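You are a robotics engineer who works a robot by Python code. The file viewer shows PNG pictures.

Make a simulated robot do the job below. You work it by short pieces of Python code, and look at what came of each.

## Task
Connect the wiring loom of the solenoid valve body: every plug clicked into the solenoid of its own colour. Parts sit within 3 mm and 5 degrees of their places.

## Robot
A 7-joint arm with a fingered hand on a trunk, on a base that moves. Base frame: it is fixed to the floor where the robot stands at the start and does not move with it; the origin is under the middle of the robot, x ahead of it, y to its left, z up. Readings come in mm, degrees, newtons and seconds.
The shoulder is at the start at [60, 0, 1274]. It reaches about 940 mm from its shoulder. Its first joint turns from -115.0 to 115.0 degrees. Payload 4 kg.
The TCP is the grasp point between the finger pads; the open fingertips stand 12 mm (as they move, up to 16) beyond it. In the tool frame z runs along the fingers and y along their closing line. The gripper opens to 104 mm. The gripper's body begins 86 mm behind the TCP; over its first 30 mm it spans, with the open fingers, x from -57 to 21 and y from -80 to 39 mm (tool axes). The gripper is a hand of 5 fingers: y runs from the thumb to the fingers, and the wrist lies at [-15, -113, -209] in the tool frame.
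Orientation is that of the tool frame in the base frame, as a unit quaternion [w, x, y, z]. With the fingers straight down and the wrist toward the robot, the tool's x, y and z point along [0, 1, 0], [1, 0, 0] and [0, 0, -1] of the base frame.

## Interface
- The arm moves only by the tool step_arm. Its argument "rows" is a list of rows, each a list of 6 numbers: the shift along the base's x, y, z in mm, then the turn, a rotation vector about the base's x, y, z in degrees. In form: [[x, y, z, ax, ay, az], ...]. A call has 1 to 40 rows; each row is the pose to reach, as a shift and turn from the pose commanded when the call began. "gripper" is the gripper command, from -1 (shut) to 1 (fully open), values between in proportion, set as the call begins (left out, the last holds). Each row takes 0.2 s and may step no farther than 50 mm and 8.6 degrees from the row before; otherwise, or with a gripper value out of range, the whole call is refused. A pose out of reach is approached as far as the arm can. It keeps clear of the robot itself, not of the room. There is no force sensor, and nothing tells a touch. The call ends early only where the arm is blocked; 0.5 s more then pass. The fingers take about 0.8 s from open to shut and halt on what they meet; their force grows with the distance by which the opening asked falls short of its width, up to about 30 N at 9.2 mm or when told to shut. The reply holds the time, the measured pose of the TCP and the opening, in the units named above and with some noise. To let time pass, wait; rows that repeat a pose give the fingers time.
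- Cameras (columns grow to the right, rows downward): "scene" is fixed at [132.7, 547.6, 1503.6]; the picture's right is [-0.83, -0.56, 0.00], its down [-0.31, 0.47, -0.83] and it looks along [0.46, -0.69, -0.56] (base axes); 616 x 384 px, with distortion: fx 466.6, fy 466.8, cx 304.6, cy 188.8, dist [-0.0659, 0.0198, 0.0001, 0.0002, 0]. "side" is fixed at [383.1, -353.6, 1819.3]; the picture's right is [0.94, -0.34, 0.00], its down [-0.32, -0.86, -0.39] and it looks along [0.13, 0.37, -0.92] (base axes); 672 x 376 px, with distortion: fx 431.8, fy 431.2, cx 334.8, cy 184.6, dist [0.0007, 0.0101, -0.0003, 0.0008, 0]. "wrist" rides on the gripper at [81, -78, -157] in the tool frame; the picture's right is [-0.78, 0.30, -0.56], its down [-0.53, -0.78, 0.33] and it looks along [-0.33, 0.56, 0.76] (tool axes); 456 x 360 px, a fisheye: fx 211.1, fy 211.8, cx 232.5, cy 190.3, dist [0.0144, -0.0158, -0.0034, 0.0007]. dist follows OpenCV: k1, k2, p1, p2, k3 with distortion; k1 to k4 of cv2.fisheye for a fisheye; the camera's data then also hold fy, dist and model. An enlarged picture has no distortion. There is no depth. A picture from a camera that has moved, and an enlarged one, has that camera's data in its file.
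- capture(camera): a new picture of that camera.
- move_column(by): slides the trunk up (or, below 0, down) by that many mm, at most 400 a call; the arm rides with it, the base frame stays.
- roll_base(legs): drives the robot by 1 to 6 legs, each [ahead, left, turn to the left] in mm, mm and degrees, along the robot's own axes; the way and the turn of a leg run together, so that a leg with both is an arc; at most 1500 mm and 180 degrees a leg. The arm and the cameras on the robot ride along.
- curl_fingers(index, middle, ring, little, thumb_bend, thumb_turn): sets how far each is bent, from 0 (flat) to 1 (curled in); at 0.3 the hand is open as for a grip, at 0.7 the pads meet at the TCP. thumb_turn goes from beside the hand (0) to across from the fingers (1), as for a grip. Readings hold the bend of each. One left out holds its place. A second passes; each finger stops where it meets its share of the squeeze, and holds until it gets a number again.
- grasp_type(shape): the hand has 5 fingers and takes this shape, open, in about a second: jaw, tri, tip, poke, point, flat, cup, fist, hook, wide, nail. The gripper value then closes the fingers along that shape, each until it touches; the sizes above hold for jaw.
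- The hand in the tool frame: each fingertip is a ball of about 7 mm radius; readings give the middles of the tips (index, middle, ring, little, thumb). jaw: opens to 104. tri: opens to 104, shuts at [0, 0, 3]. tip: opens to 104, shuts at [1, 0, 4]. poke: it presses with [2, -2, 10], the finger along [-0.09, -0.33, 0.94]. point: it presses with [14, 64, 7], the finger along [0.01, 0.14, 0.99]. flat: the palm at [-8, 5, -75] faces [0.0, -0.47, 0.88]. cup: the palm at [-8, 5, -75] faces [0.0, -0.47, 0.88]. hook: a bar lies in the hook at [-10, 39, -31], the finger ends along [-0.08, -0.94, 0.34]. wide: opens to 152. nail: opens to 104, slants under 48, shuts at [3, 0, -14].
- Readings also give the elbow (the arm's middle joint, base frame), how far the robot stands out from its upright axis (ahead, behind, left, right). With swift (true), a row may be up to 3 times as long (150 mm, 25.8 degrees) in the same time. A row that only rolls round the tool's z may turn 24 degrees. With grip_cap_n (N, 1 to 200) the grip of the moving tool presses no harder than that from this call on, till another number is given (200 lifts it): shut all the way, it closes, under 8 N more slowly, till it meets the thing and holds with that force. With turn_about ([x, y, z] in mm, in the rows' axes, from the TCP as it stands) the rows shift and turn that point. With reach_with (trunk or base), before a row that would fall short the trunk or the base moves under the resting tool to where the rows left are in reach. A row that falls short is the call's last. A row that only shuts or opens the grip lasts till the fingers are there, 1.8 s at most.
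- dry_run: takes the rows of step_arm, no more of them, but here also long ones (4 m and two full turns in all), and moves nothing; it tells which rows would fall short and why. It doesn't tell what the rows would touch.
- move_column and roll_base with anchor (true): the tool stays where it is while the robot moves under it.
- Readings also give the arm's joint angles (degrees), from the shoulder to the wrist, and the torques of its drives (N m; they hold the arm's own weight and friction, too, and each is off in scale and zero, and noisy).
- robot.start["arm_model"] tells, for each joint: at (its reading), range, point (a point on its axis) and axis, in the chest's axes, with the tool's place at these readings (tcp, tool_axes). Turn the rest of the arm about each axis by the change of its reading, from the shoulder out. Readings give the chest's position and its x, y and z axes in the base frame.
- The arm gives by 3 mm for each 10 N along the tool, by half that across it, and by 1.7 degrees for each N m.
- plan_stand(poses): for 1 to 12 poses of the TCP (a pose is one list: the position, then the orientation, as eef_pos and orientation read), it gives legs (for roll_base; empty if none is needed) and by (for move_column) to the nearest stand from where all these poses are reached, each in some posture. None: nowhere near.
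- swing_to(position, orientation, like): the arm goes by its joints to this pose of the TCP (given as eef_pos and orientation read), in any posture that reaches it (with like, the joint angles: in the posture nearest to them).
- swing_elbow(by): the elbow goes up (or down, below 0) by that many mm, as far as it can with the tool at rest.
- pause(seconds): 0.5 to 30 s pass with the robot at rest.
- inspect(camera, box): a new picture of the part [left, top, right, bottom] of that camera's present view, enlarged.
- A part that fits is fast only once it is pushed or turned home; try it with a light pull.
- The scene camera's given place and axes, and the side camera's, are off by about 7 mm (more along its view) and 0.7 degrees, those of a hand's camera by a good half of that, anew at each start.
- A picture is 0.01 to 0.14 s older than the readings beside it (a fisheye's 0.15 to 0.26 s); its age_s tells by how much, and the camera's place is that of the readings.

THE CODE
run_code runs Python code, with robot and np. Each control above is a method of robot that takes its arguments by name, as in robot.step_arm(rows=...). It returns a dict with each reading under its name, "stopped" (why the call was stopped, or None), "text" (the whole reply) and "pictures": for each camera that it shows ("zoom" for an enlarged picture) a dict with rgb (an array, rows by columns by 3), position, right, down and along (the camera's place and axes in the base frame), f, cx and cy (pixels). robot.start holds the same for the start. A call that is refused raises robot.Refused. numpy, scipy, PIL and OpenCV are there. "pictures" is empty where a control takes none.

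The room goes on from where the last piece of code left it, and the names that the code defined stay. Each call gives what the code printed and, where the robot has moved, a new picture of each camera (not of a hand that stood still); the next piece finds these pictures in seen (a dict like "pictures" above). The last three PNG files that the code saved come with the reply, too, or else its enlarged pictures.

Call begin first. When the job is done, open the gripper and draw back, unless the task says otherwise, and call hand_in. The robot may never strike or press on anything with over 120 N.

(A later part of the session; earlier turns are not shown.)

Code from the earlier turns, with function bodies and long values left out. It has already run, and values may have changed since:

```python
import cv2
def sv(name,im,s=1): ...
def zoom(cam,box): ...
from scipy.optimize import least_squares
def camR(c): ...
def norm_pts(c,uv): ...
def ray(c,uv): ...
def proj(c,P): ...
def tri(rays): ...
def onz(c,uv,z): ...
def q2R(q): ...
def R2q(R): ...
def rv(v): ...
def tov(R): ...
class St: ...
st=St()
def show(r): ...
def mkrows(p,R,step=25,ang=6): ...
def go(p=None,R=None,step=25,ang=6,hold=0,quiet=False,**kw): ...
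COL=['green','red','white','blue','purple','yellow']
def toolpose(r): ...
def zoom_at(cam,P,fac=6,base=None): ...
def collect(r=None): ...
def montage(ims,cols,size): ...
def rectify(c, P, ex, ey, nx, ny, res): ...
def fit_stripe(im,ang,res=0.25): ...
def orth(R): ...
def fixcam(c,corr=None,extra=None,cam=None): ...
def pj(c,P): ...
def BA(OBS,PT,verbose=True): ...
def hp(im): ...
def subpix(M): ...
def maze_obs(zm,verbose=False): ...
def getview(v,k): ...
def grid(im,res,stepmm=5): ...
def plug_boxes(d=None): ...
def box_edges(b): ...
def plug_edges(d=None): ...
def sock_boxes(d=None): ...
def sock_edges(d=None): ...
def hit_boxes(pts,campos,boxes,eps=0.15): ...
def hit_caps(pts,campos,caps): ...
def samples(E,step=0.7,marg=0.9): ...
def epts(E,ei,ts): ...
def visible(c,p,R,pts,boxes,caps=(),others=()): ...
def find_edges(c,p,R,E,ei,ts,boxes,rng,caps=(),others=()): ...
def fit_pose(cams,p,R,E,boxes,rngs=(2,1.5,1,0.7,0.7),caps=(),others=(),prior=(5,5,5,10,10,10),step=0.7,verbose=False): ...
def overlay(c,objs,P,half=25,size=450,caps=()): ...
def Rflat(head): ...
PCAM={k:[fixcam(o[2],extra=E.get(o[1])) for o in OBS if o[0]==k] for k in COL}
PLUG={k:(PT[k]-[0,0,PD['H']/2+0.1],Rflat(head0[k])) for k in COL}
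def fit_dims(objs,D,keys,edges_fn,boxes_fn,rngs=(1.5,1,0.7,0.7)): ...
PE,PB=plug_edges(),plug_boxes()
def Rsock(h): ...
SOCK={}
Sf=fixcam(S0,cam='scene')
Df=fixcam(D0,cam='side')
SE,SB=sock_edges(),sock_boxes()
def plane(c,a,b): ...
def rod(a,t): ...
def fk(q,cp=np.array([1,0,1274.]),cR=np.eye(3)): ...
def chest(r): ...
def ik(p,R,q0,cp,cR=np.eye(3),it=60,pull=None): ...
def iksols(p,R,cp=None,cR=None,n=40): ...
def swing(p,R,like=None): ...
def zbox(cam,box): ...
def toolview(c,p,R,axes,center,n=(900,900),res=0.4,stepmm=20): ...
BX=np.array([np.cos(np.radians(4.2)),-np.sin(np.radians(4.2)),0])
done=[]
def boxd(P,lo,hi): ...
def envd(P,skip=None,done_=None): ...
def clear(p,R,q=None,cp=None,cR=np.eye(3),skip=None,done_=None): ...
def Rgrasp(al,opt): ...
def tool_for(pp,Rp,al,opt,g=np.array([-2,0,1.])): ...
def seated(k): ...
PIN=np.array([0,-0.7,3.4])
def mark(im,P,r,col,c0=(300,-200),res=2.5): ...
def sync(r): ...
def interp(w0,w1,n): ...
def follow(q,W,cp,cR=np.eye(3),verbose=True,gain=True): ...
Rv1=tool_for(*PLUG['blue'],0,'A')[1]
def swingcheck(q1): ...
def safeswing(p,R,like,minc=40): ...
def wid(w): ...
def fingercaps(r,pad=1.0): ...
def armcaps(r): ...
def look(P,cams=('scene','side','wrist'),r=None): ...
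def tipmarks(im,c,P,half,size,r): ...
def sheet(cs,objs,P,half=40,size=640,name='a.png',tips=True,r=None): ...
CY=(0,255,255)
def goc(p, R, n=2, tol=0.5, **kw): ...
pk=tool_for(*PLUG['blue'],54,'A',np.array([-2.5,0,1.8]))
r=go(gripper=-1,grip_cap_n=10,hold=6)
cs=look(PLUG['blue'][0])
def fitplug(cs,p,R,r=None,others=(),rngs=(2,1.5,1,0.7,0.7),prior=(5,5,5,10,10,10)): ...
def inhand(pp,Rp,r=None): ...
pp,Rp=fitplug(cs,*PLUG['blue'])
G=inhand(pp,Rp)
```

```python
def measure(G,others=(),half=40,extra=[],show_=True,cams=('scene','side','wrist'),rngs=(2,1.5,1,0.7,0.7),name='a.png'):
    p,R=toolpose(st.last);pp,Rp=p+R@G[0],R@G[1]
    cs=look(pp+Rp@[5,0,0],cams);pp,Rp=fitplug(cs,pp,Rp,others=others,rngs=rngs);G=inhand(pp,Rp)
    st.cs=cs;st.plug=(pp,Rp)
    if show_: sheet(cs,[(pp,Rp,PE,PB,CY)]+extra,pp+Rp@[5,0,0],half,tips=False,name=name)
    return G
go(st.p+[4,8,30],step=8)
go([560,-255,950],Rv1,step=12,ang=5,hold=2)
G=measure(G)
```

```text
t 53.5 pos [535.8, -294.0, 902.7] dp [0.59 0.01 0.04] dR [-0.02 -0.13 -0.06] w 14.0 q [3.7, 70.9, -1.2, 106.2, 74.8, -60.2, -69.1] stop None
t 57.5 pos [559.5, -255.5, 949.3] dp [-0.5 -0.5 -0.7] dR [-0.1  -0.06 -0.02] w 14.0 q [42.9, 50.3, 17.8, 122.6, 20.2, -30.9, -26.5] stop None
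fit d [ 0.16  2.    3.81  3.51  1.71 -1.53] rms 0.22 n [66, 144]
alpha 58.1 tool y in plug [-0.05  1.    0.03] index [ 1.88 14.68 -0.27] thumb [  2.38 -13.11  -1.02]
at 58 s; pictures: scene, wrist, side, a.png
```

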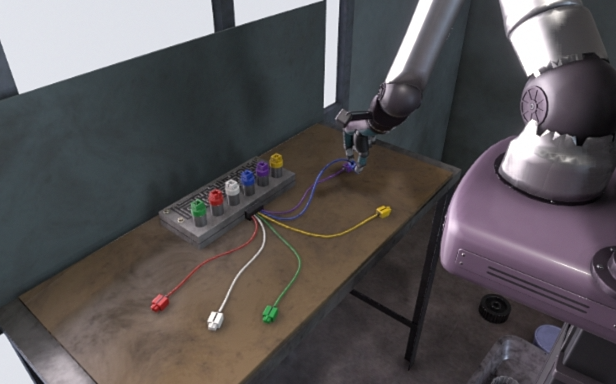

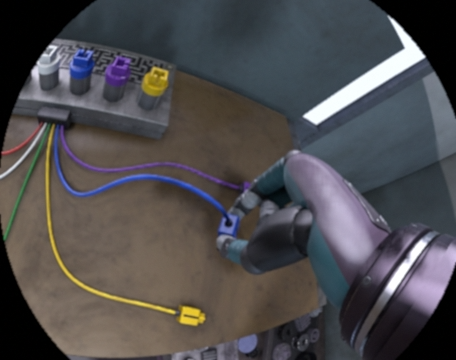

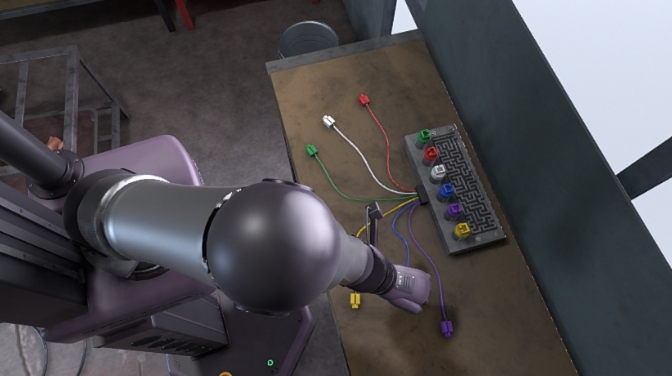

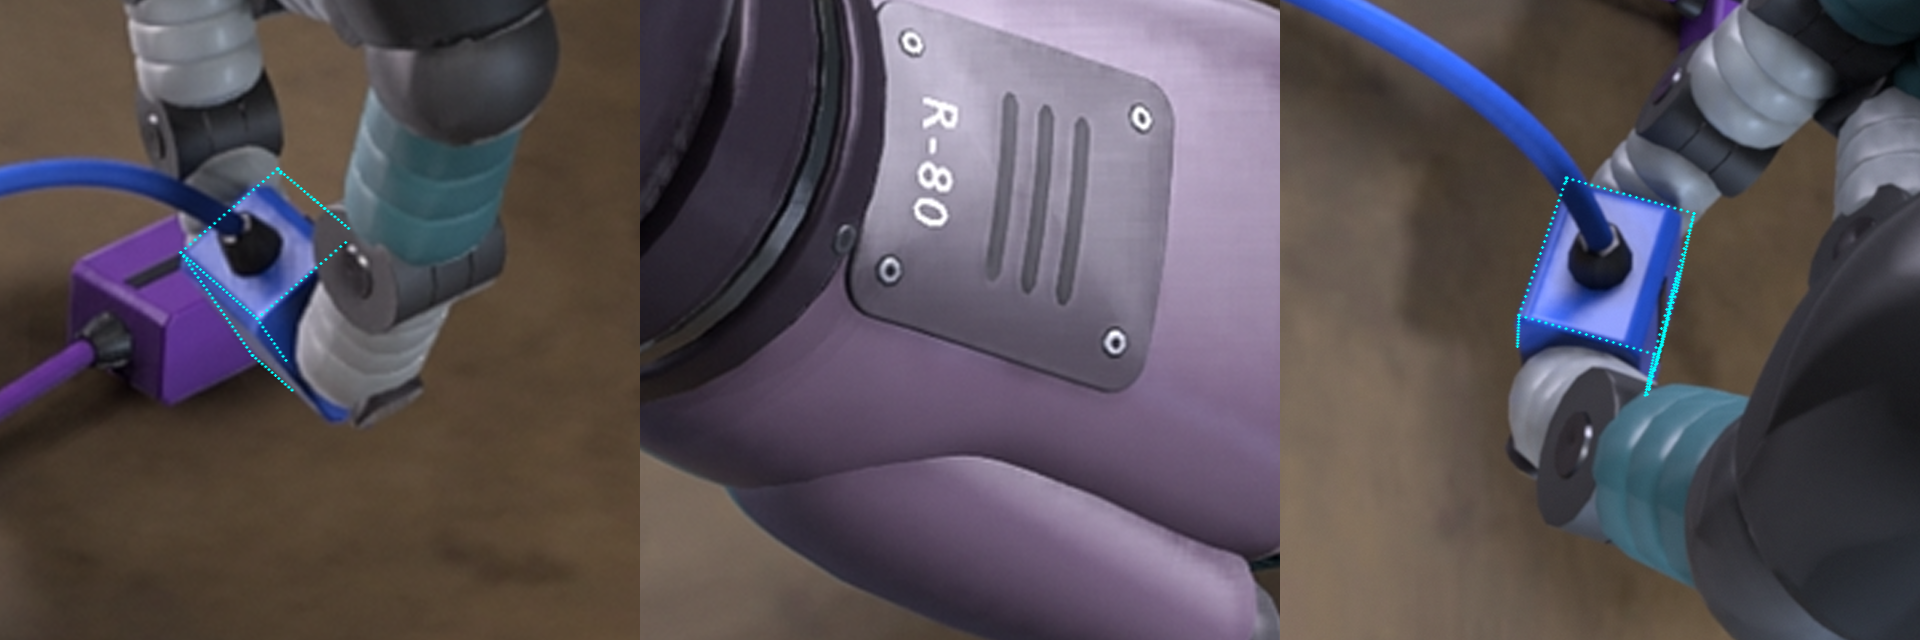

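```python
def cham_edges(b,c):
    # edges of a chamfered box, each with the normals of its two facets
    E=[];N=[]
    for ax in range(3):
        for s in (0,1):
            nf=np.zeros(3);nf[ax]=2*s-1
            for a2 in range(3):
                if a2==ax: continue
                a3=3-ax-a2
                for s2 in (0,1):
                    n2=nf.copy();n2[a2]=2*s2-1;n2/=np.sqrt(2)
                    p=np.zeros(3);p[ax]=b[s,ax];p[a2]=b[s2,a2]-(2*s2-1)*c;q=p.copy();p[a3]=b[0,a3]+c;q[a3]=b[1,a3]-c
                    E.append((p,q));N.append((nf,n2))
    return E,N
P2=dict(L=22.,W=20.,H=16.,c=1.1,nl=7.6,nw=12.4,nh=8.8,nc=0.7,rl=7.3,rw=3.,rh=3.4,rc=0.5,sl=19.3,sw=2.6)
def pmodel(d):
    L=d['L']/2
    B=[np.array([[-L,-d['W']/2,-d['H']/2],[L,d['W']/2,d['H']/2]]),np.array([[L-2,-d['nw']/2,-d['nh']/2],[L+d['nl'],d['nw']/2,d['nh']/2]]),np.array([[L-2,-d['rw']/2,0],[L+d['rl'],d['rw']/2,d['nh']/2+d['rh']]])]
    E=[];N=[];I=[]
    for i,(b,c) in enumerate(zip(B,(d['c'],d['nc'],d['rc']))):
        e,n=cham_edges(b,c);E+=e;N+=n;I+=[i]*len(e)
    h=8.1;a=d['sl']/2;b=d['sw']/2;c=[np.array(x) for x in [(-a,-b,h),(a,-b,h),(a,b,h),(-a,b,h)]]
    E+=[(c[i],c[(i+1)%4]) for i in range(4)];N+=[([0,0,1],[0,0,1])]*4;I+=[3]*4
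    B.append(np.array([[-L-6,-3,-3],[-L,3,3]]))
    return dict(E=np.array(E),N=np.array(N,float),I=np.array(I),B=B)
def pvis(M,c,p,R,ei,pts,caps=(),others=()):
    cl=(c['position']-p)@R;v=cl-pts;v/=np.linalg.norm(v,axis=1)[:,None]
    d1=(M['N'][ei,0]*v).sum(1);d2=(M['N'][ei,1]*v).sum(1);ok=(d1>0)|(d2>0);sil=(d1>0)!=(d2>0);I=M['I'][ei]
    for j,b in enumerate(M['B']):
        m=(I!=j)&ok if j<3 else ok.copy()
        if j==0: m&=I!=3
        ok[m]&=~hit_boxes(pts[m],cl,[b],-0.1)
    ok&=visible(c,p,R,pts,[],caps,others)
    w=np.where(sil,1.,np.where(I==3,np.clip(d1*3,0,1),0.35*(np.minimum(d1,d2)>0.25)))
    return ok&(w>0),w
def pedges(M,c,p,R,ei,ts,rng,caps=(),others=()):
    pts=epts(M['E'],ei,ts);ok,w=pvis(M,c,p,R,ei,pts,caps,others);sel=np.where(ok)[0]
    if len(sel)==0: return None
    m=find_edges(c,p,R,M['E'],ei[sel],ts[sel],[],rng)
    if m is None: return None
    m['idx']=sel[m['idx']];m['w']=m['w']*w[m['idx']];return m
D=dict(P2)
keys=['L','W','H','c','nl','nw','nh','rl','rw','rh']
for rng in (0.8,0.6,0.5,0.5):
    M=pmodel(D);ei,ts=samples(M['E'],0.7,0.5)
    MM=[(PLUG[k],m) for k in COL for m in (pedges(M,c,*PLUG[k],ei,ts,rng) for c in PCAM[k]) if m]
    def f(x):
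        d=dict(D);d.update(zip(keys,x));pts=epts(pmodel(d)['E'],ei,ts)
        return np.concatenate([((pj(m['c'],o[0]+pts[m['idx']]@o[1].T)-m['tgt'])*m['nv']).sum(1)/m['sc']*m['w']/0.2 for o,m in MM])
    x=least_squares(f,[D[k] for k in keys],loss='cauchy').x;D.update(zip(keys,x));print({k:round(float(v),2) for k,v in D.items()})
PM=pmodel(D)
def povl(c,p,R,P,half=25,size=450,caps=(),socks=()):
    im=overlay(c,[(*SOCK[k],SE,SB,(255,0,255)) for k in socks]+[(p,R,np.array([[[0,0,0],[0.1,0,0]]],float),PM['B'][:3],CY)],P,half,size,caps)
    sc=c['f']/((np.array(P)-c['position'])@c['along']);uv0=pj(c,P)[0];k=size/(2*half*sc)
    ei,ts=samples(PM['E'],0.8,0);pts=epts(PM['E'],ei,ts);ok,w=pvis(PM,c,p,R,ei,pts,caps,[(*SOCK[s],SB) for s in socks])
    for q,ww in zip((pj(c,p+pts[ok]@R.T)-uv0)*k+size/2,w[ok]): cv2.circle(im,(int(q[0]*16),int(q[1]*16)),14 if ww>0.5 else 9,(0,255,0) if ww>0.5 else (255,255,0),-1,cv2.LINE_AA,4)
    return im
ims=[povl(c,*PLUG[k],PLUG[k][0]+PLUG[k][1]@[3,0,0],22,480) for k in ['red','yellow'] for c in (PCAM[k][:3]+PCAM[k][-1:])]
sv('a.png',montage(ims,4,480))
```

```text
{'L': 21.41, 'W': 19.44, 'H': 15.17, 'c': 0.4, 'nl': 7.53, 'nw': 12.41, 'nh': 8.84, 'nc': 0.7, 'rl': 7.37, 'rw': 3.15, 'rh': 3.33, 'rc': 0.5, 'sl': 19.3, 'sw': 2.6}
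{'L': 20.87, 'W': 19.25, 'H': 15.18, 'c': 0.08, 'nl': 7.75, 'nw': 12.35, 'nh': 9.0, 'nc': 0.7, 'rl': 7.61, 'rw': 3.13, 'rh': 3.28, 'rc': 0.5, 'sl': 19.3, 'sw': 2.6}
{'L': 20.63, 'W': 19.19, 'H': 15.21, 'c': -0.0, 'nl': 7.86, 'nw': 12.32, 'nh': 9.06, 'nc': 0.7, 'rl': 7.72, 'rw': 3.09, 'rh': 3.3, 'rc': 0.5, 'sl': 19.3, 'sw': 2.6}
{'L': 20.51, 'W': 19.17, 'H': 15.19, 'c': -0.03, 'nl': 7.91, 'nw': 12.3, 'nh': 9.09, 'nc': 0.7, 'rl': 7.78, 'rw': 3.07, 'rh': 3.29, 'rc': 0.5, 'sl': 19.3, 'sw': 2.6}
at 58 s; pictures: a.png
```

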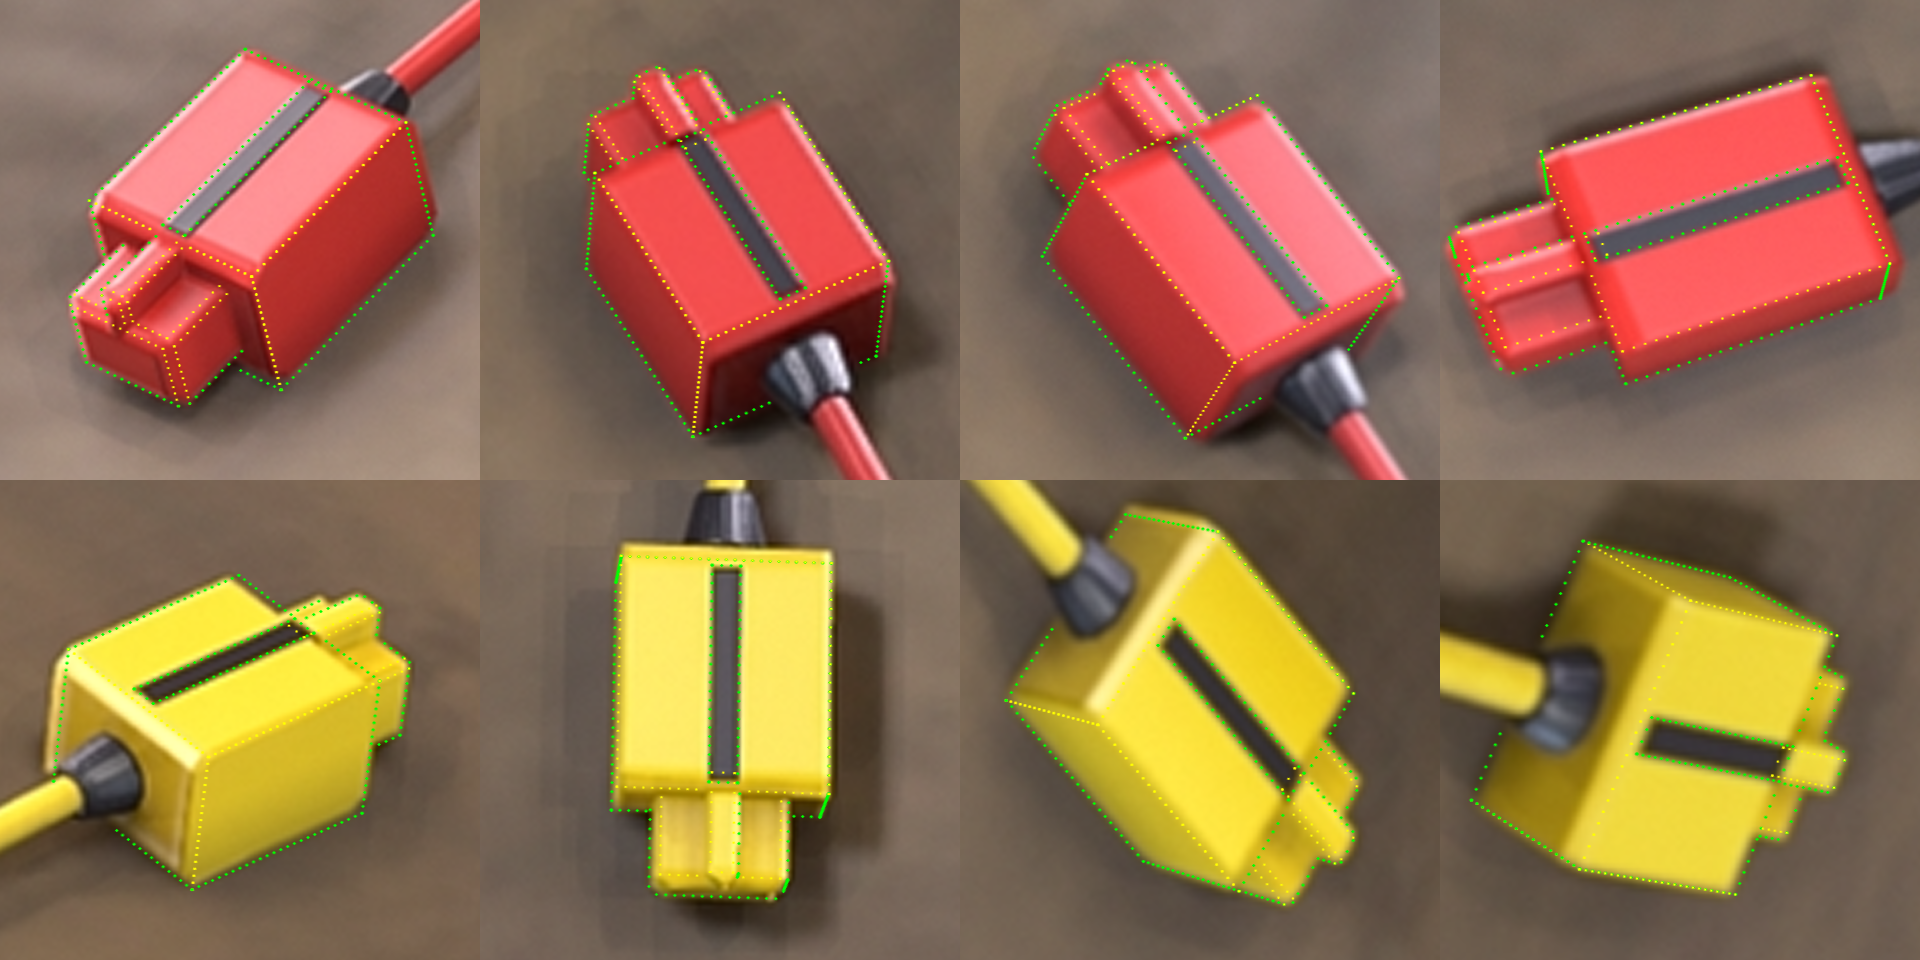

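```python
_pm=pmodel
def pmodel(d):
    M=_pm(d);M['E'][M['I']==3]+=[d['so'],0,0];return M
D=dict(P2,so=0.6,L=22.2,nl=7.6,rl=7.4)
keys=['L','W','H','so','nl','nw','nh','rl','rw','rh']
for rng in (0.6,0.5,0.5):
    M=pmodel(D);ei,ts=samples(M['E'],0.7,0.5)
    MM=[(PLUG[k],m) for k in COL for m in (pedges(M,c,PLUG[k][0]-D['so']*PLUG[k][1][:,0],PLUG[k][1],ei,ts,rng) for c in PCAM[k]) if m]
    def f(x):
        d=dict(D);d.update(zip(keys,x));pts=epts(pmodel(d)['E'],ei,ts)-[d['so'],0,0]
        return np.concatenate([((pj(m['c'],o[0]+pts[m['idx']]@o[1].T)-m['tgt'])*m['nv']).sum(1)/m['sc']*m['w']/0.2 for o,m in MM])
    x=least_squares(f,[D[k] for k in keys],loss='cauchy').x;D.update(zip(keys,x));print({k:round(float(v),2) for k,v in D.items()})
PM=pmodel(D)
ims=[povl(c,PLUG[k][0]-D['so']*PLUG[k][1][:,0],PLUG[k][1],PLUG[k][0]+PLUG[k][1]@[3,0,0],22,480) for k in ['red','yellow'] for c in (PCAM[k][:3]+PCAM[k][-1:])]
sv('a.png',montage(ims,4,480))
```

```text
{'L': 21.99, 'W': 19.82, 'H': 15.45, 'c': 1.1, 'nl': 7.78, 'nw': 12.36, 'nh': 9.01, 'nc': 0.7, 'rl': 7.64, 'rw': 3.07, 'rh': 3.33, 'rc': 0.5, 'sl': 19.3, 'sw': 2.6, 'so': 0.61}
{'L': 21.91, 'W': 19.77, 'H': 15.35, 'c': 1.1, 'nl': 7.84, 'nw': 12.33, 'nh': 9.05, 'nc': 0.7, 'rl': 7.69, 'rw': 3.07, 'rh': 3.32, 'rc': 0.5, 'sl': 19.3, 'sw': 2.6, 'so': 0.62}
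{'L': 21.87, 'W': 19.76, 'H': 15.31, 'c': 1.1, 'nl': 7.85, 'nw': 12.31, 'nh': 9.08, 'nc': 0.7, 'rl': 7.71, 'rw': 3.06, 'rh': 3.31, 'rc': 0.5, 'sl': 19.3, 'sw': 2.6, 'so': 0.62}
at 58 s; pictures: a.png
```

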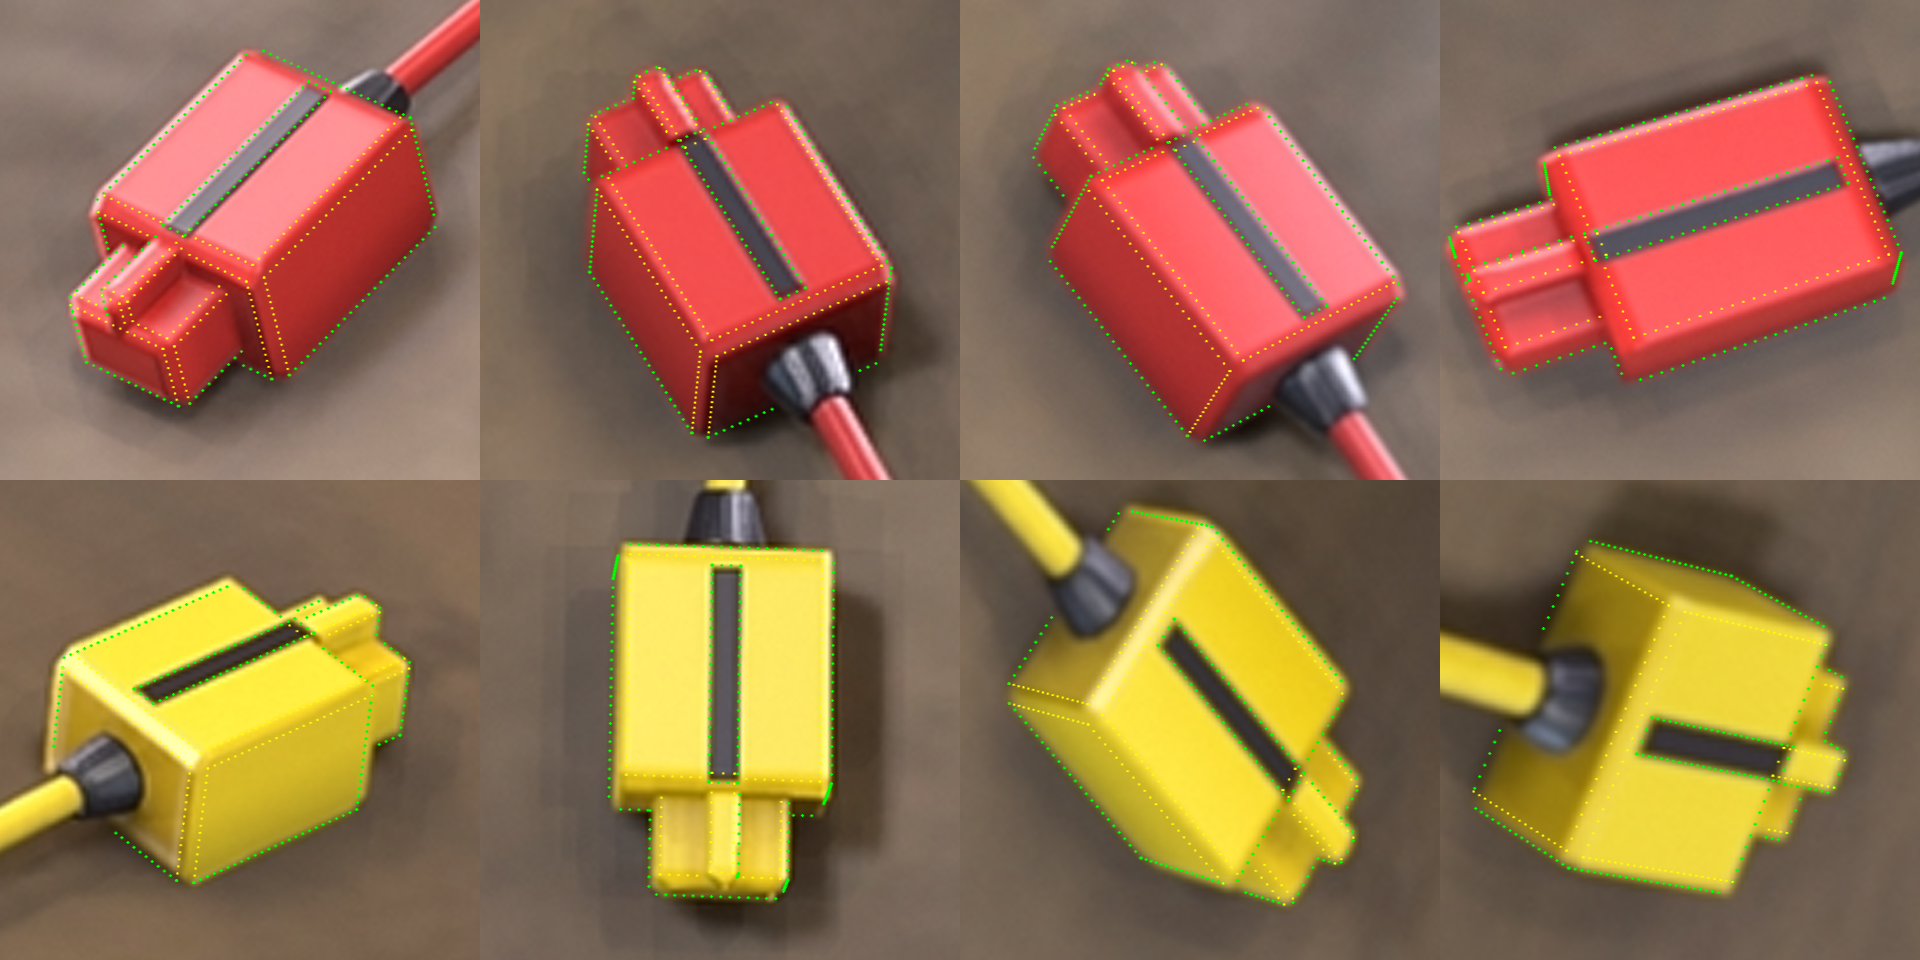

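```python
for k in COL: PLUG[k]=(PLUG[k][0]-0.62*PLUG[k][1][:,0],PLUG[k][1])
PEI,PTS=samples(PM['E'],0.6,0.4);PPT=epts(PM['E'],PEI,PTS);PB=PM['B'][:3]
def pfit(cs,p0,R0,caps=(),others=(),rngs=(1.5,1,0.7,0.5,0.5),prior=(1,1,1,3,3,3),verbose=True):
    x=np.zeros(6);prior=np.array(prior,float)
    for rng in rngs:
        p=p0+x[:3];R=rv(x[3:])@R0
        M=[m for m in (pedges(PM,c,p,R,PEI,PTS,rng,caps,others) for c in cs) if m]
        def f(x):
            p=p0+x[:3];R=rv(x[3:])@R0
            return np.concatenate([((pj(m['c'],p+PPT[m['idx']]@R.T)-m['tgt'])*m['nv']).sum(1)/m['sc'] for m in M])
        w0=np.concatenate([m['w'] for m in M])
        for it in range(5):
            r=f(x);J=np.array([(f(x+np.eye(6)[i]*1e-3)-r)/1e-3 for i in range(6)]).T
            w=w0/(1+(r/(0.45*rng))**2)/0.25**2/8
            H=J.T@(J*w[:,None])+np.diag(1/prior**2);x=x-np.linalg.solve(H,J.T@(w*r)+x/prior**2)
    r=f(x);score=(w0*np.exp(-0.5*(r/0.25)**2)).sum()
    if verbose: print('fit d',x,'sd',np.sqrt(np.diag(np.linalg.inv(H))),'score %.0f of'%score,[int(m['w'].sum()) for m in M])
    return p0+x[:3],rv(x[3:])@R0,score
def pinch(r=None):
    r=r or st.last;F=np.array(r['fingertips']);return (F[0]+F[4])/2+[0,0.5,0]
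def measure(G,socks=(),half=35,cams=('scene','side','wrist'),scan=(0,),name='a.png',retake=True,prior=(1,1,1,3,3,3),rngs=(1.5,1,0.7,0.5,0.5)):
    r=st.last;p,R=toolpose(r);pp,Rp=p+R@G[0],R@G[1];caps=fingercaps(r,0.3)[:-1]
    if retake: st.cs=[c for c in look(pp+Rp@[8,0,0],cams)]
    cs=st.cs;others=[(*SOCK[k],SB) for k in socks];c0=p+R@pinch(r);best=None
    for a in scan:
        Q=rv(Rp[:,1]*a);o=pfit(cs,c0+Q@(pp-c0),Q@Rp,caps,others,rngs,prior,verbose=len(scan)==1)
        if len(scan)>1: print(a,round(o[2]),end='; ')
        if best is None or o[2]>best[2]: best=o
    pp,Rp,_=best;G=inhand(pp,Rp);st.plug=(pp,Rp)
    sv(name,montage([povl(c,pp,Rp,pp+Rp@[8,0,0],half,1900//max(2,len(cs)),caps,socks) for c in cs],len(cs),1900//max(2,len(cs))))
    return G
G=(PIN*0+np.array([-0.05,-0.9,3.6])-Rgrasp(55,'A').T@np.array([-1.8,0,0.5]),Rgrasp(55,'A').T)
G=measure(G,retake=False,name='b.png')
Rins=tool_for(*seated('blue'),90,'A')[1]
go([620,-170,980],rv([0,0,58])@Rv1,step=12,ang=5)
go(SOCK['blue'][0]-BX*50+[0,0,40],Rins,step=12,ang=5,hold=2)
G=measure(G)
```

```text
fit d [ 0.63 -0.39 -0.08  0.09  0.53  0.23] sd [0.3  0.41 0.52 0.82 1.34 1.12] score 95 of [43, 94]
alpha 54.8 tool y in plug [-0.    1.    0.01] index [-1.13 13.26 -0.11] thumb [ -1.82 -14.55  -0.12]
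t 60.8 pos [619.7, -171.5, 979.6] dp [-0.3 -1.5 -0.4] dR [-0.06 -0.1  -0.13] w 14.0 q [59.7, 58.0, 42.6, 110.1, -23.2, 3.4, -43.6] stop None
t 63.9 pos [686.8, -86.2, 990.9] dp [-0.35  0.05  0.3 ] dR [-0.11  0.23  0.2 ] w 12.5 q [48.1, 78.2, 61.8, 78.0, -30.2, 54.9, -84.0] stop None
fit d [-0.88 -0.21  0.09  2.3   2.27  1.76] sd [0.15 0.27 0.22 1.18 0.52 0.95] score 135 of [56, 65, 87]
alpha 57.2 tool y in plug [0.04 1.   0.01] index [-0.71 13.78 -0.08] thumb [ -3.23 -16.05   0.2 ]
at 64 s; pictures: scene, wrist, side, b.png, a.png
```

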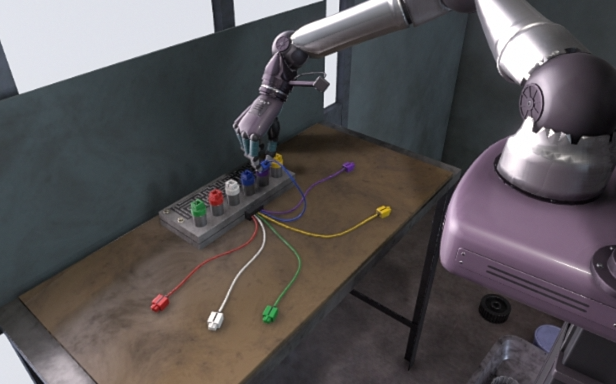

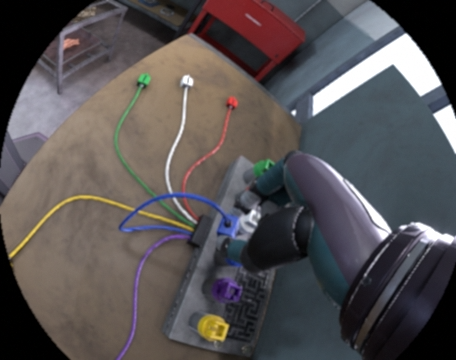

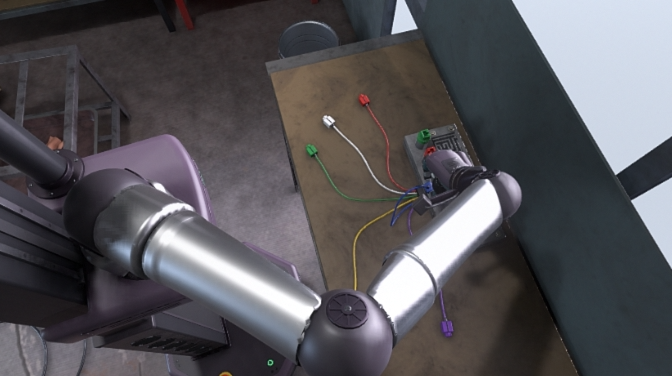

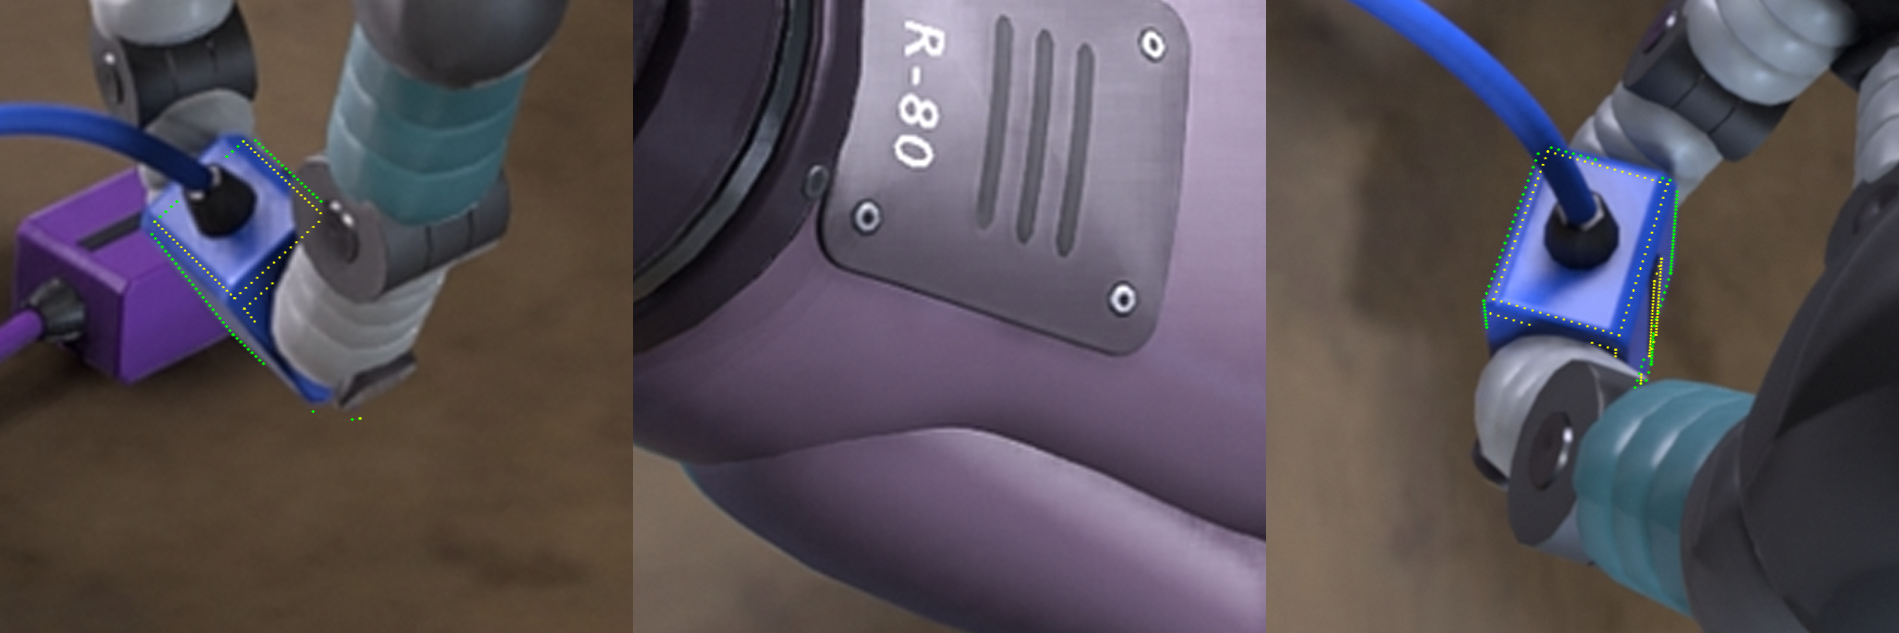

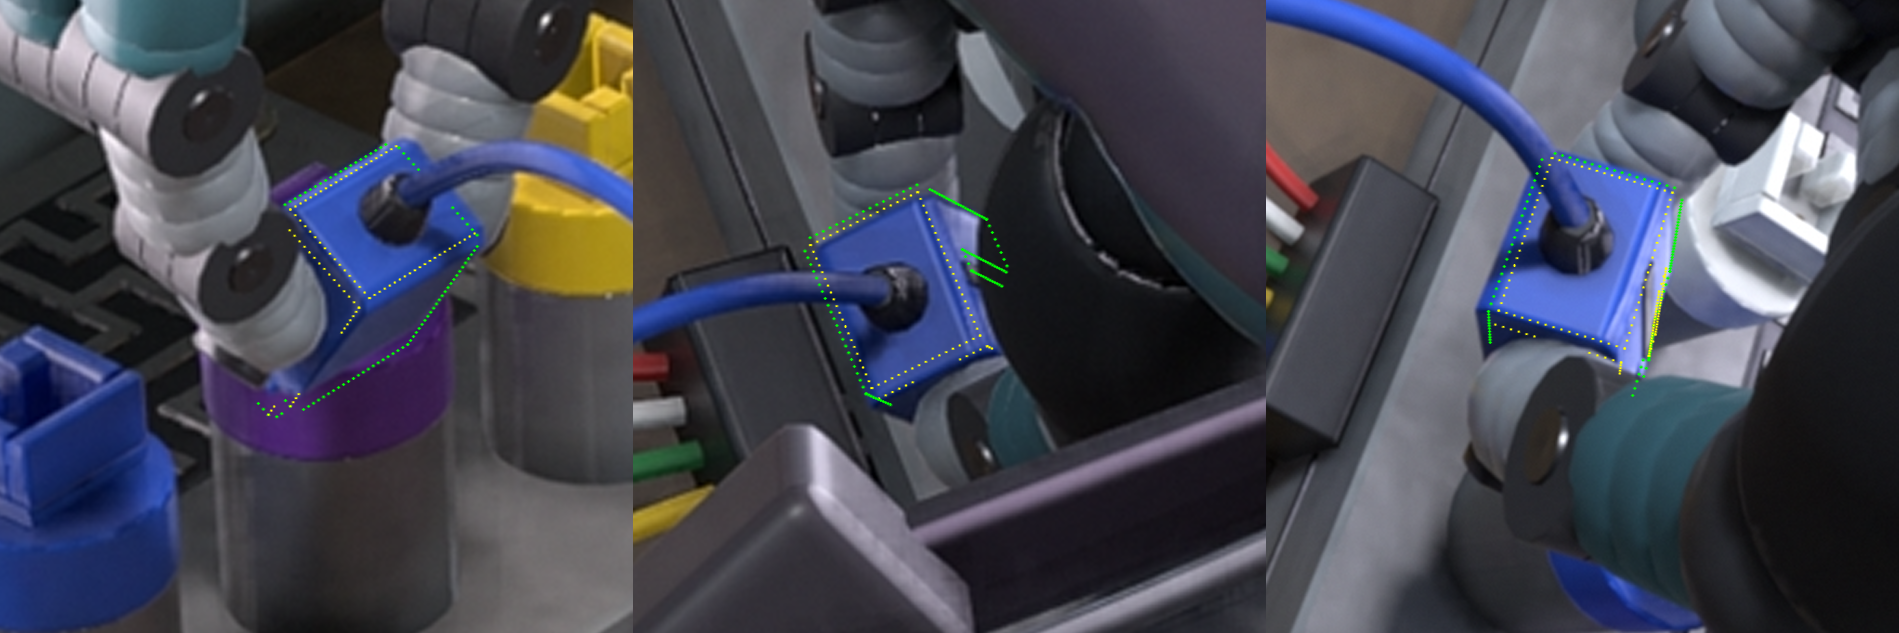

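```python
G0=(np.array([-0.05,-0.9,3.6])-Rgrasp(55,'A').T@np.array([-1.8,0,0.5]),Rgrasp(55,'A').T)
G=measure(G0,retake=False,scan=(-15,-12,-9,-6,-3,0,3))
print(st.last['fingertips'])
```

```text
-15 140; -12 136; -9 156; -6 148; -3 139; 0 139; 3 129; alpha 51.0 tool y in plug [ 0.01  1.   -0.02] index [ 0.06 14.68 -0.54] thumb [ -1.45 -15.19   0.72]
[[1.1, 13.3, 4.4], [-7.7, -1.9, -58.1], [-25.2, -4.5, -65.5], [-37.2, -5.9, -69.8], [1.2, -16.6, 3.0]]
at 64 s; pictures: a.png
```

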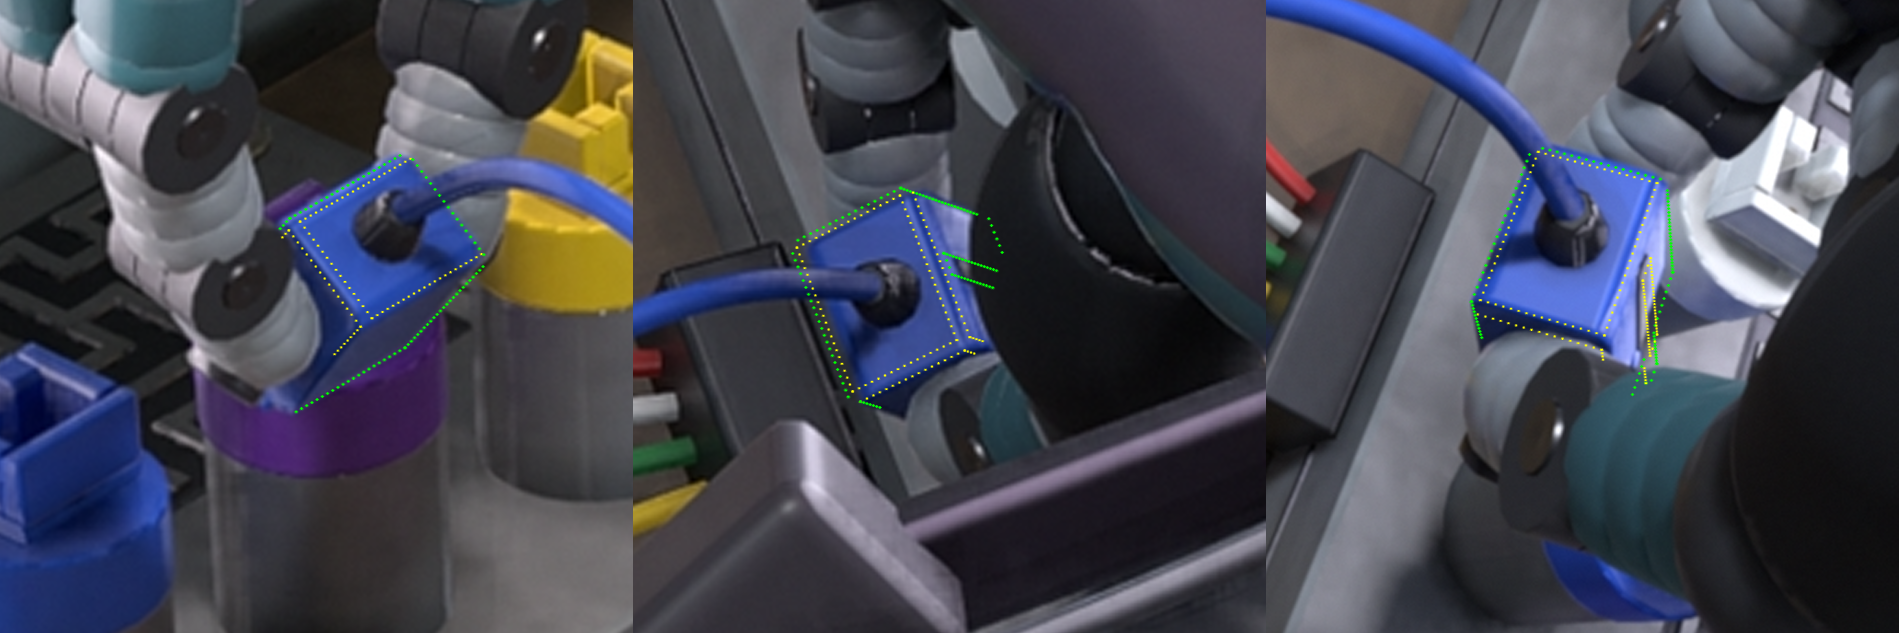

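```python
def fixwrist(c,socks,caps,others=(),verbose=True):
    # trim the wrist camera's pose on the sockets in its own picture
    ei,ts=samples(SE);pts=epts(SE,ei,ts);x=np.zeros(6);prior=np.array([1,1,1,.15,.15,.15])
    for rng in (1.5,1,0.7,0.6):
        cc=fixcam(c,x);M=[(k,find_edges(cc,*SOCK[k],SE,ei,ts,SB,rng,caps,others)) for k in socks];M=[(k,m) for k,m in M if m]
        if not M: return c
        def f(x):
            cc=fixcam(c,x);return np.concatenate([((pj(cc,SOCK[k][0]+pts[m['idx']]@SOCK[k][1].T)-m['tgt'])*m['nv']).sum(1)/m['sc'] for k,m in M])
        w0=np.concatenate([m['w'] for k,m in M])
        for it in range(3):
            r=f(x);J=np.array([(f(x+np.eye(6)[i]*1e-3)-r)/1e-3 for i in range(6)]).T
            w=w0/(1+(r/(0.45*rng))**2)/0.25**2/8;H=J.T@(J*w[:,None])+np.diag(1/prior**2);x=x-np.linalg.solve(H,J.T@(w*r)+x/prior**2)
    cc=fixcam(c,x)
    if verbose: print('wrist trim: shift at sockets',camR(c).T@(x[:3]-np.cross(np.radians(x[3:]),camR(c)@(SOCK[socks[0]][0]-c['position']))),'n',[(k,int(m['w'].sum())) for k,m in M])
    return cc
def pinch_at(P,R): return np.array(P)-R@PINH
PINH=np.array([0.8,-1.0,3.7])
S=SOCK['blue'][0]
go(pinch_at(S-BX*34+[0,0,8],Rins),Rins,step=10)
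r=goc(pinch_at(S-BX*29+[0,0,7.5],Rins),Rins,n=1,step=5,hold=1)
G=measure(G,socks=('blue','white','purple'),scan=(-8,-4,0))
```

```text
t 65.9 pos [704.6, -87.2, 961.5] dp [ 0.63 -0.72 -0.8 ] dR [-0.11  0.23  0.2 ] w 12.5 q [45.1, 82.2, 60.4, 72.3, -30.7, 55.2, -86.2] stop None
t 67.5 pos [709.  -86.9 961.9] err [ 0.04 -0.06  0.1 ] [ 0.22 -0.12 -0.37] w 12.5 q [44.7, 82.5, 60.6, 71.2, -30.4, 55.3, -86.4] None
-8 139; -4 138; 0 155; alpha 55.1 tool y in plug [ 0.03  1.   -0.01] index [ 0.35 14.02 -0.44] thumb [ -1.83 -15.81   0.71]
at 68 s; pictures: scene, wrist, side, a.png
```

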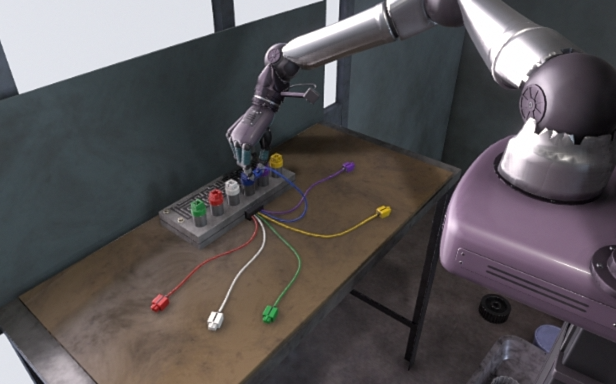

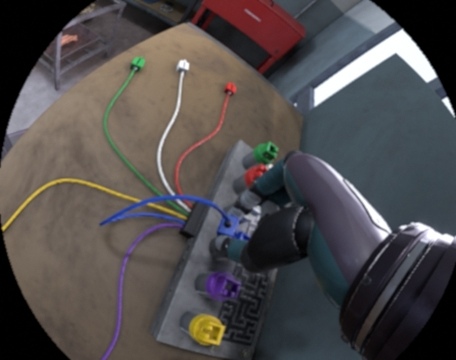

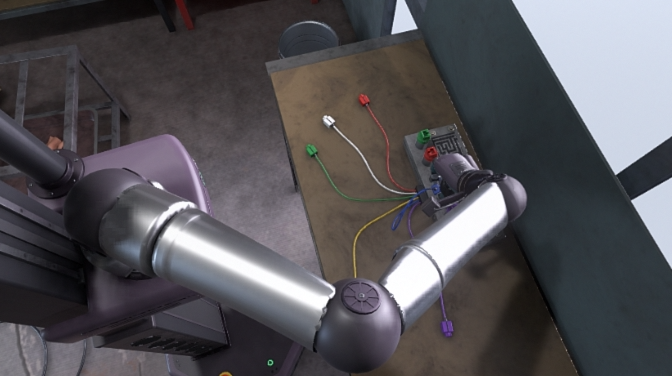

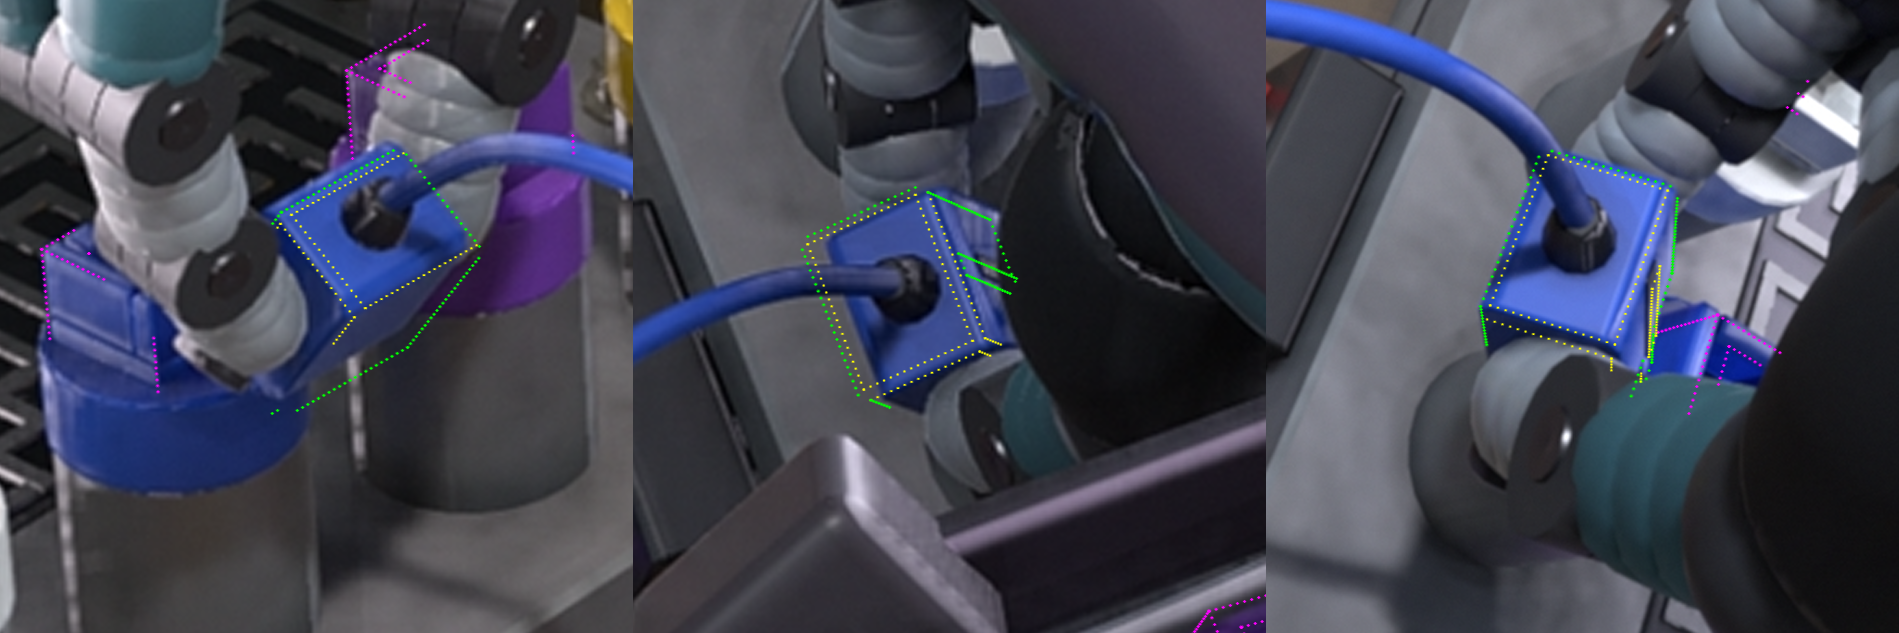

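```python
st.he=np.zeros(6)
def truepose(r=None,he=None):
    r=r or st.last;he=st.he if he is None else he;p,R=toolpose(r);return p+he[:3],rv(he[3:])@R
def truecam(c,he=None,r=None):
    if c['cam']!='wrist': return c
    he=st.he if he is None else he;p,_=toolpose(r or st.last);Q=rv(he[3:]);o=dict(c)
    o['position']=p+he[:3]+Q@(c['position']-p);o['right'],o['down'],o['along']=camR(c)@Q.T;return o
def truecaps(r=None,pad=0.3,he=None):
    r=r or st.last;he=st.he if he is None else he;p,_=toolpose(r);Q=rv(he[3:])
    return [(p+he[:3]+Q@(a-p),p+he[:3]+Q@(b-p),rr) for a,b,rr in fingercaps(r,pad)[:-1]]
def smooth(c):
    if 'sm' not in c: c['sm']=cv2.GaussianBlur(np.sqrt(c['rgb'].astype(np.float32)+8)*16,(0,0),0.7)
    return c
SEI,STS=samples(SE);SPT=epts(SE,SEI,STS)
def seatp(k): return SOCK[k][0]+[0,0,11.0],SOCK[k][1]
def handerr(plug=None,name='b.png',retake=True,starts=None):
    r=st.last;others=[(*plug,PB)] if plug is not None else []
    if retake:
        base=fixcam(robot.capture(camera='wrist')['pictures']['wrist'],cam='wrist');Z=[]
        for k in COL:
            v=SOCK[k][0]-base['position']
            if v@base['along']/np.linalg.norm(v)<np.cos(np.radians(52)): continue
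            pts=SOCK[k][0]+SPT[::5]@SOCK[k][1].T+[0,0,15 if k in done else 0]
            if hit_caps(pts,base['position'],fingercaps(r,1)[:-1]).mean()>0.6: continue
            z=zoom_at('wrist',SOCK[k][0]+[0,0,5],6,base)
            if z is not None: Z.append((k,smooth(fixcam(z))))
        st.Z=Z
    Z=st.Z
    if not Z: print('no sockets seen');return
    prior=np.array([2,2,2,.15,.15,.15]);best=None
    for x in (starts or [st.he.copy()]):
        for rng in (2.5,1.5,1,0.7,0.6):
            caps=truecaps(r,1.0,x);M=[]
            for k,c in Z:
                cc=truecam(c,x)
                if k in done:
                    m=pedges(PM,cc,*SEATED[k],PEI,PTS,rng,caps,others+[(*SOCK[k],SB)])
                    if m: m['P']=SEATED[k][0]+PPT[m['idx']]@SEATED[k][1].T;m['c0']=c;m['k']=k;M.append(m)
                else:
                    m=find_edges(cc,*SOCK[k],SE,SEI,STS,SB,rng,caps,others)
                    if m: m['P']=SOCK[k][0]+SPT[m['idx']]@SOCK[k][1].T;m['c0']=c;m['k']=k;M.append(m)
            f=lambda x:np.concatenate([((pj(truecam(m['c0'],x),m['P'])-m['tgt'])*m['nv']).sum(1)/m['sc'] for m in M])
            w0=np.concatenate([m['w'] for m in M])
            for it in range(4):
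                rr=f(x);J=np.array([(f(x+np.eye(6)[i]*1e-3)-rr)/1e-3 for i in range(6)]).T
                w=w0/(1+(rr/(0.45*rng))**2)/0.25**2/8;H=J.T@(J*w[:,None])+np.diag(1/prior**2);x=x-np.linalg.solve(H,J.T@(w*rr)+x/prior**2)
        sc=(w0*np.exp(-0.5*(f(x)/0.25)**2)).sum()
        if best is None or sc>best[0]: best=(sc,x,H,M)
    sc,x,H,M=best;st.he=x
    print('hand err',x,'sd',np.sqrt(np.diag(np.linalg.inv(H)))[:3],'score %.0f of'%sc,[(m['k'],int(m['w'].sum())) for m in M])
    if name: sv(name,montage([(povl(truecam(c),*SEATED[k],SEATED[k][0],20,320,truecaps()) if k in done else overlay(truecam(c),[(*SOCK[k],SE,SB,CY)],SOCK[k][0],20,320,truecaps())) for k,c in Z],len(Z),320))
SEATED={}
def inhand(pp,Rp,r=None):
    r=r or st.last;p,R=truepose(r);F=np.array(r['fingertips'])
    G=(R.T@(pp-p),R.T@Rp);z=G[1].T@[0,0,1]
    print('alpha %.1f'%np.degrees(np.arctan2(z[0],-z[2])),'tool y in plug',G[1].T@[0,1,0],'index',G[1].T@(F[0]-G[0]),'thumb',G[1].T@(F[4]-G[0]))
    return G
def rel(k,pp=None,Rp=None):
    if pp is None: pp,Rp=st.plug
    S,Rs=SOCK[k];tip=Rs.T@(pp+Rp@[18.8,0,0]-S);a=tov(Rs.T@Rp)
    print('nose tip in socket frame (depth, w, u)',tip,'turn about (n,w,u)',a);return tip,a
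def measure(G,socks=(),half=35,cams=('scene','side','wrist'),scan=(0,),name='a.png',retake=True,prior=(1,1,1,3,3,3),rngs=(1.5,1,0.7,0.5,0.5),he=True):
    r=st.last;p,R=truepose(r);pp,Rp=p+R@G[0],R@G[1]
    if retake: st.cs=[smooth(c) for c in look(pp+Rp@[8,0,0],cams)]
    if he:
        handerr((pp,Rp),retake=retake);p,R=truepose(r);pp,Rp=p+R@G[0],R@G[1]
    caps=truecaps();cs=[truecam(c) for c in st.cs if c['cam'] in cams];others=[(*SOCK[k],SB) for k in socks];c0=p+R@pinch(r);best=None
    for a in scan:
        Q=rv(Rp[:,1]*a);o=pfit(cs,c0+Q@(pp-c0),Q@Rp,caps,others,rngs,prior,verbose=len(scan)==1)
        if len(scan)>1: print(a,round(o[2]),end='; ')
        if best is None or o[2]>best[2]: best=o
    pp,Rp,_=best;G=inhand(pp,Rp);st.plug=(pp,Rp);n=1900//max(2,len(cs))
    sv(name,montage([povl(c,pp,Rp,pp+Rp@[8,0,0],half,n,caps,socks) for c in cs],len(cs),n))
    if socks: rel(socks[0])
    return G
handerr(st.plug,starts=[np.zeros(6),np.array([2,0,1,0,0,0.])])
G=measure(G,socks=('blue','white','purple'),scan=(-9,-6,-3,0),retake=False,he=False)
```

```text
hand err [ 2.1  -0.89 -0.06 -0.3   0.    0.38] sd [0.15 0.09 0.23] score 276 of [('green', 133), ('purple', 111), ('yellow', 147)]
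-9 216; -6 220; -3 224; 0 225; alpha 54.7 tool y in plug [ 0.05  1.   -0.01] index [ 1.02 13.71 -0.31] thumb [ -1.71 -16.09   0.61]
nose tip in socket frame (depth, w, u) [  8.08   0.76 -16.21] turn about (n,w,u) [ -0.59 -35.41   2.89]
at 68 s; pictures: b.png, a.png
```

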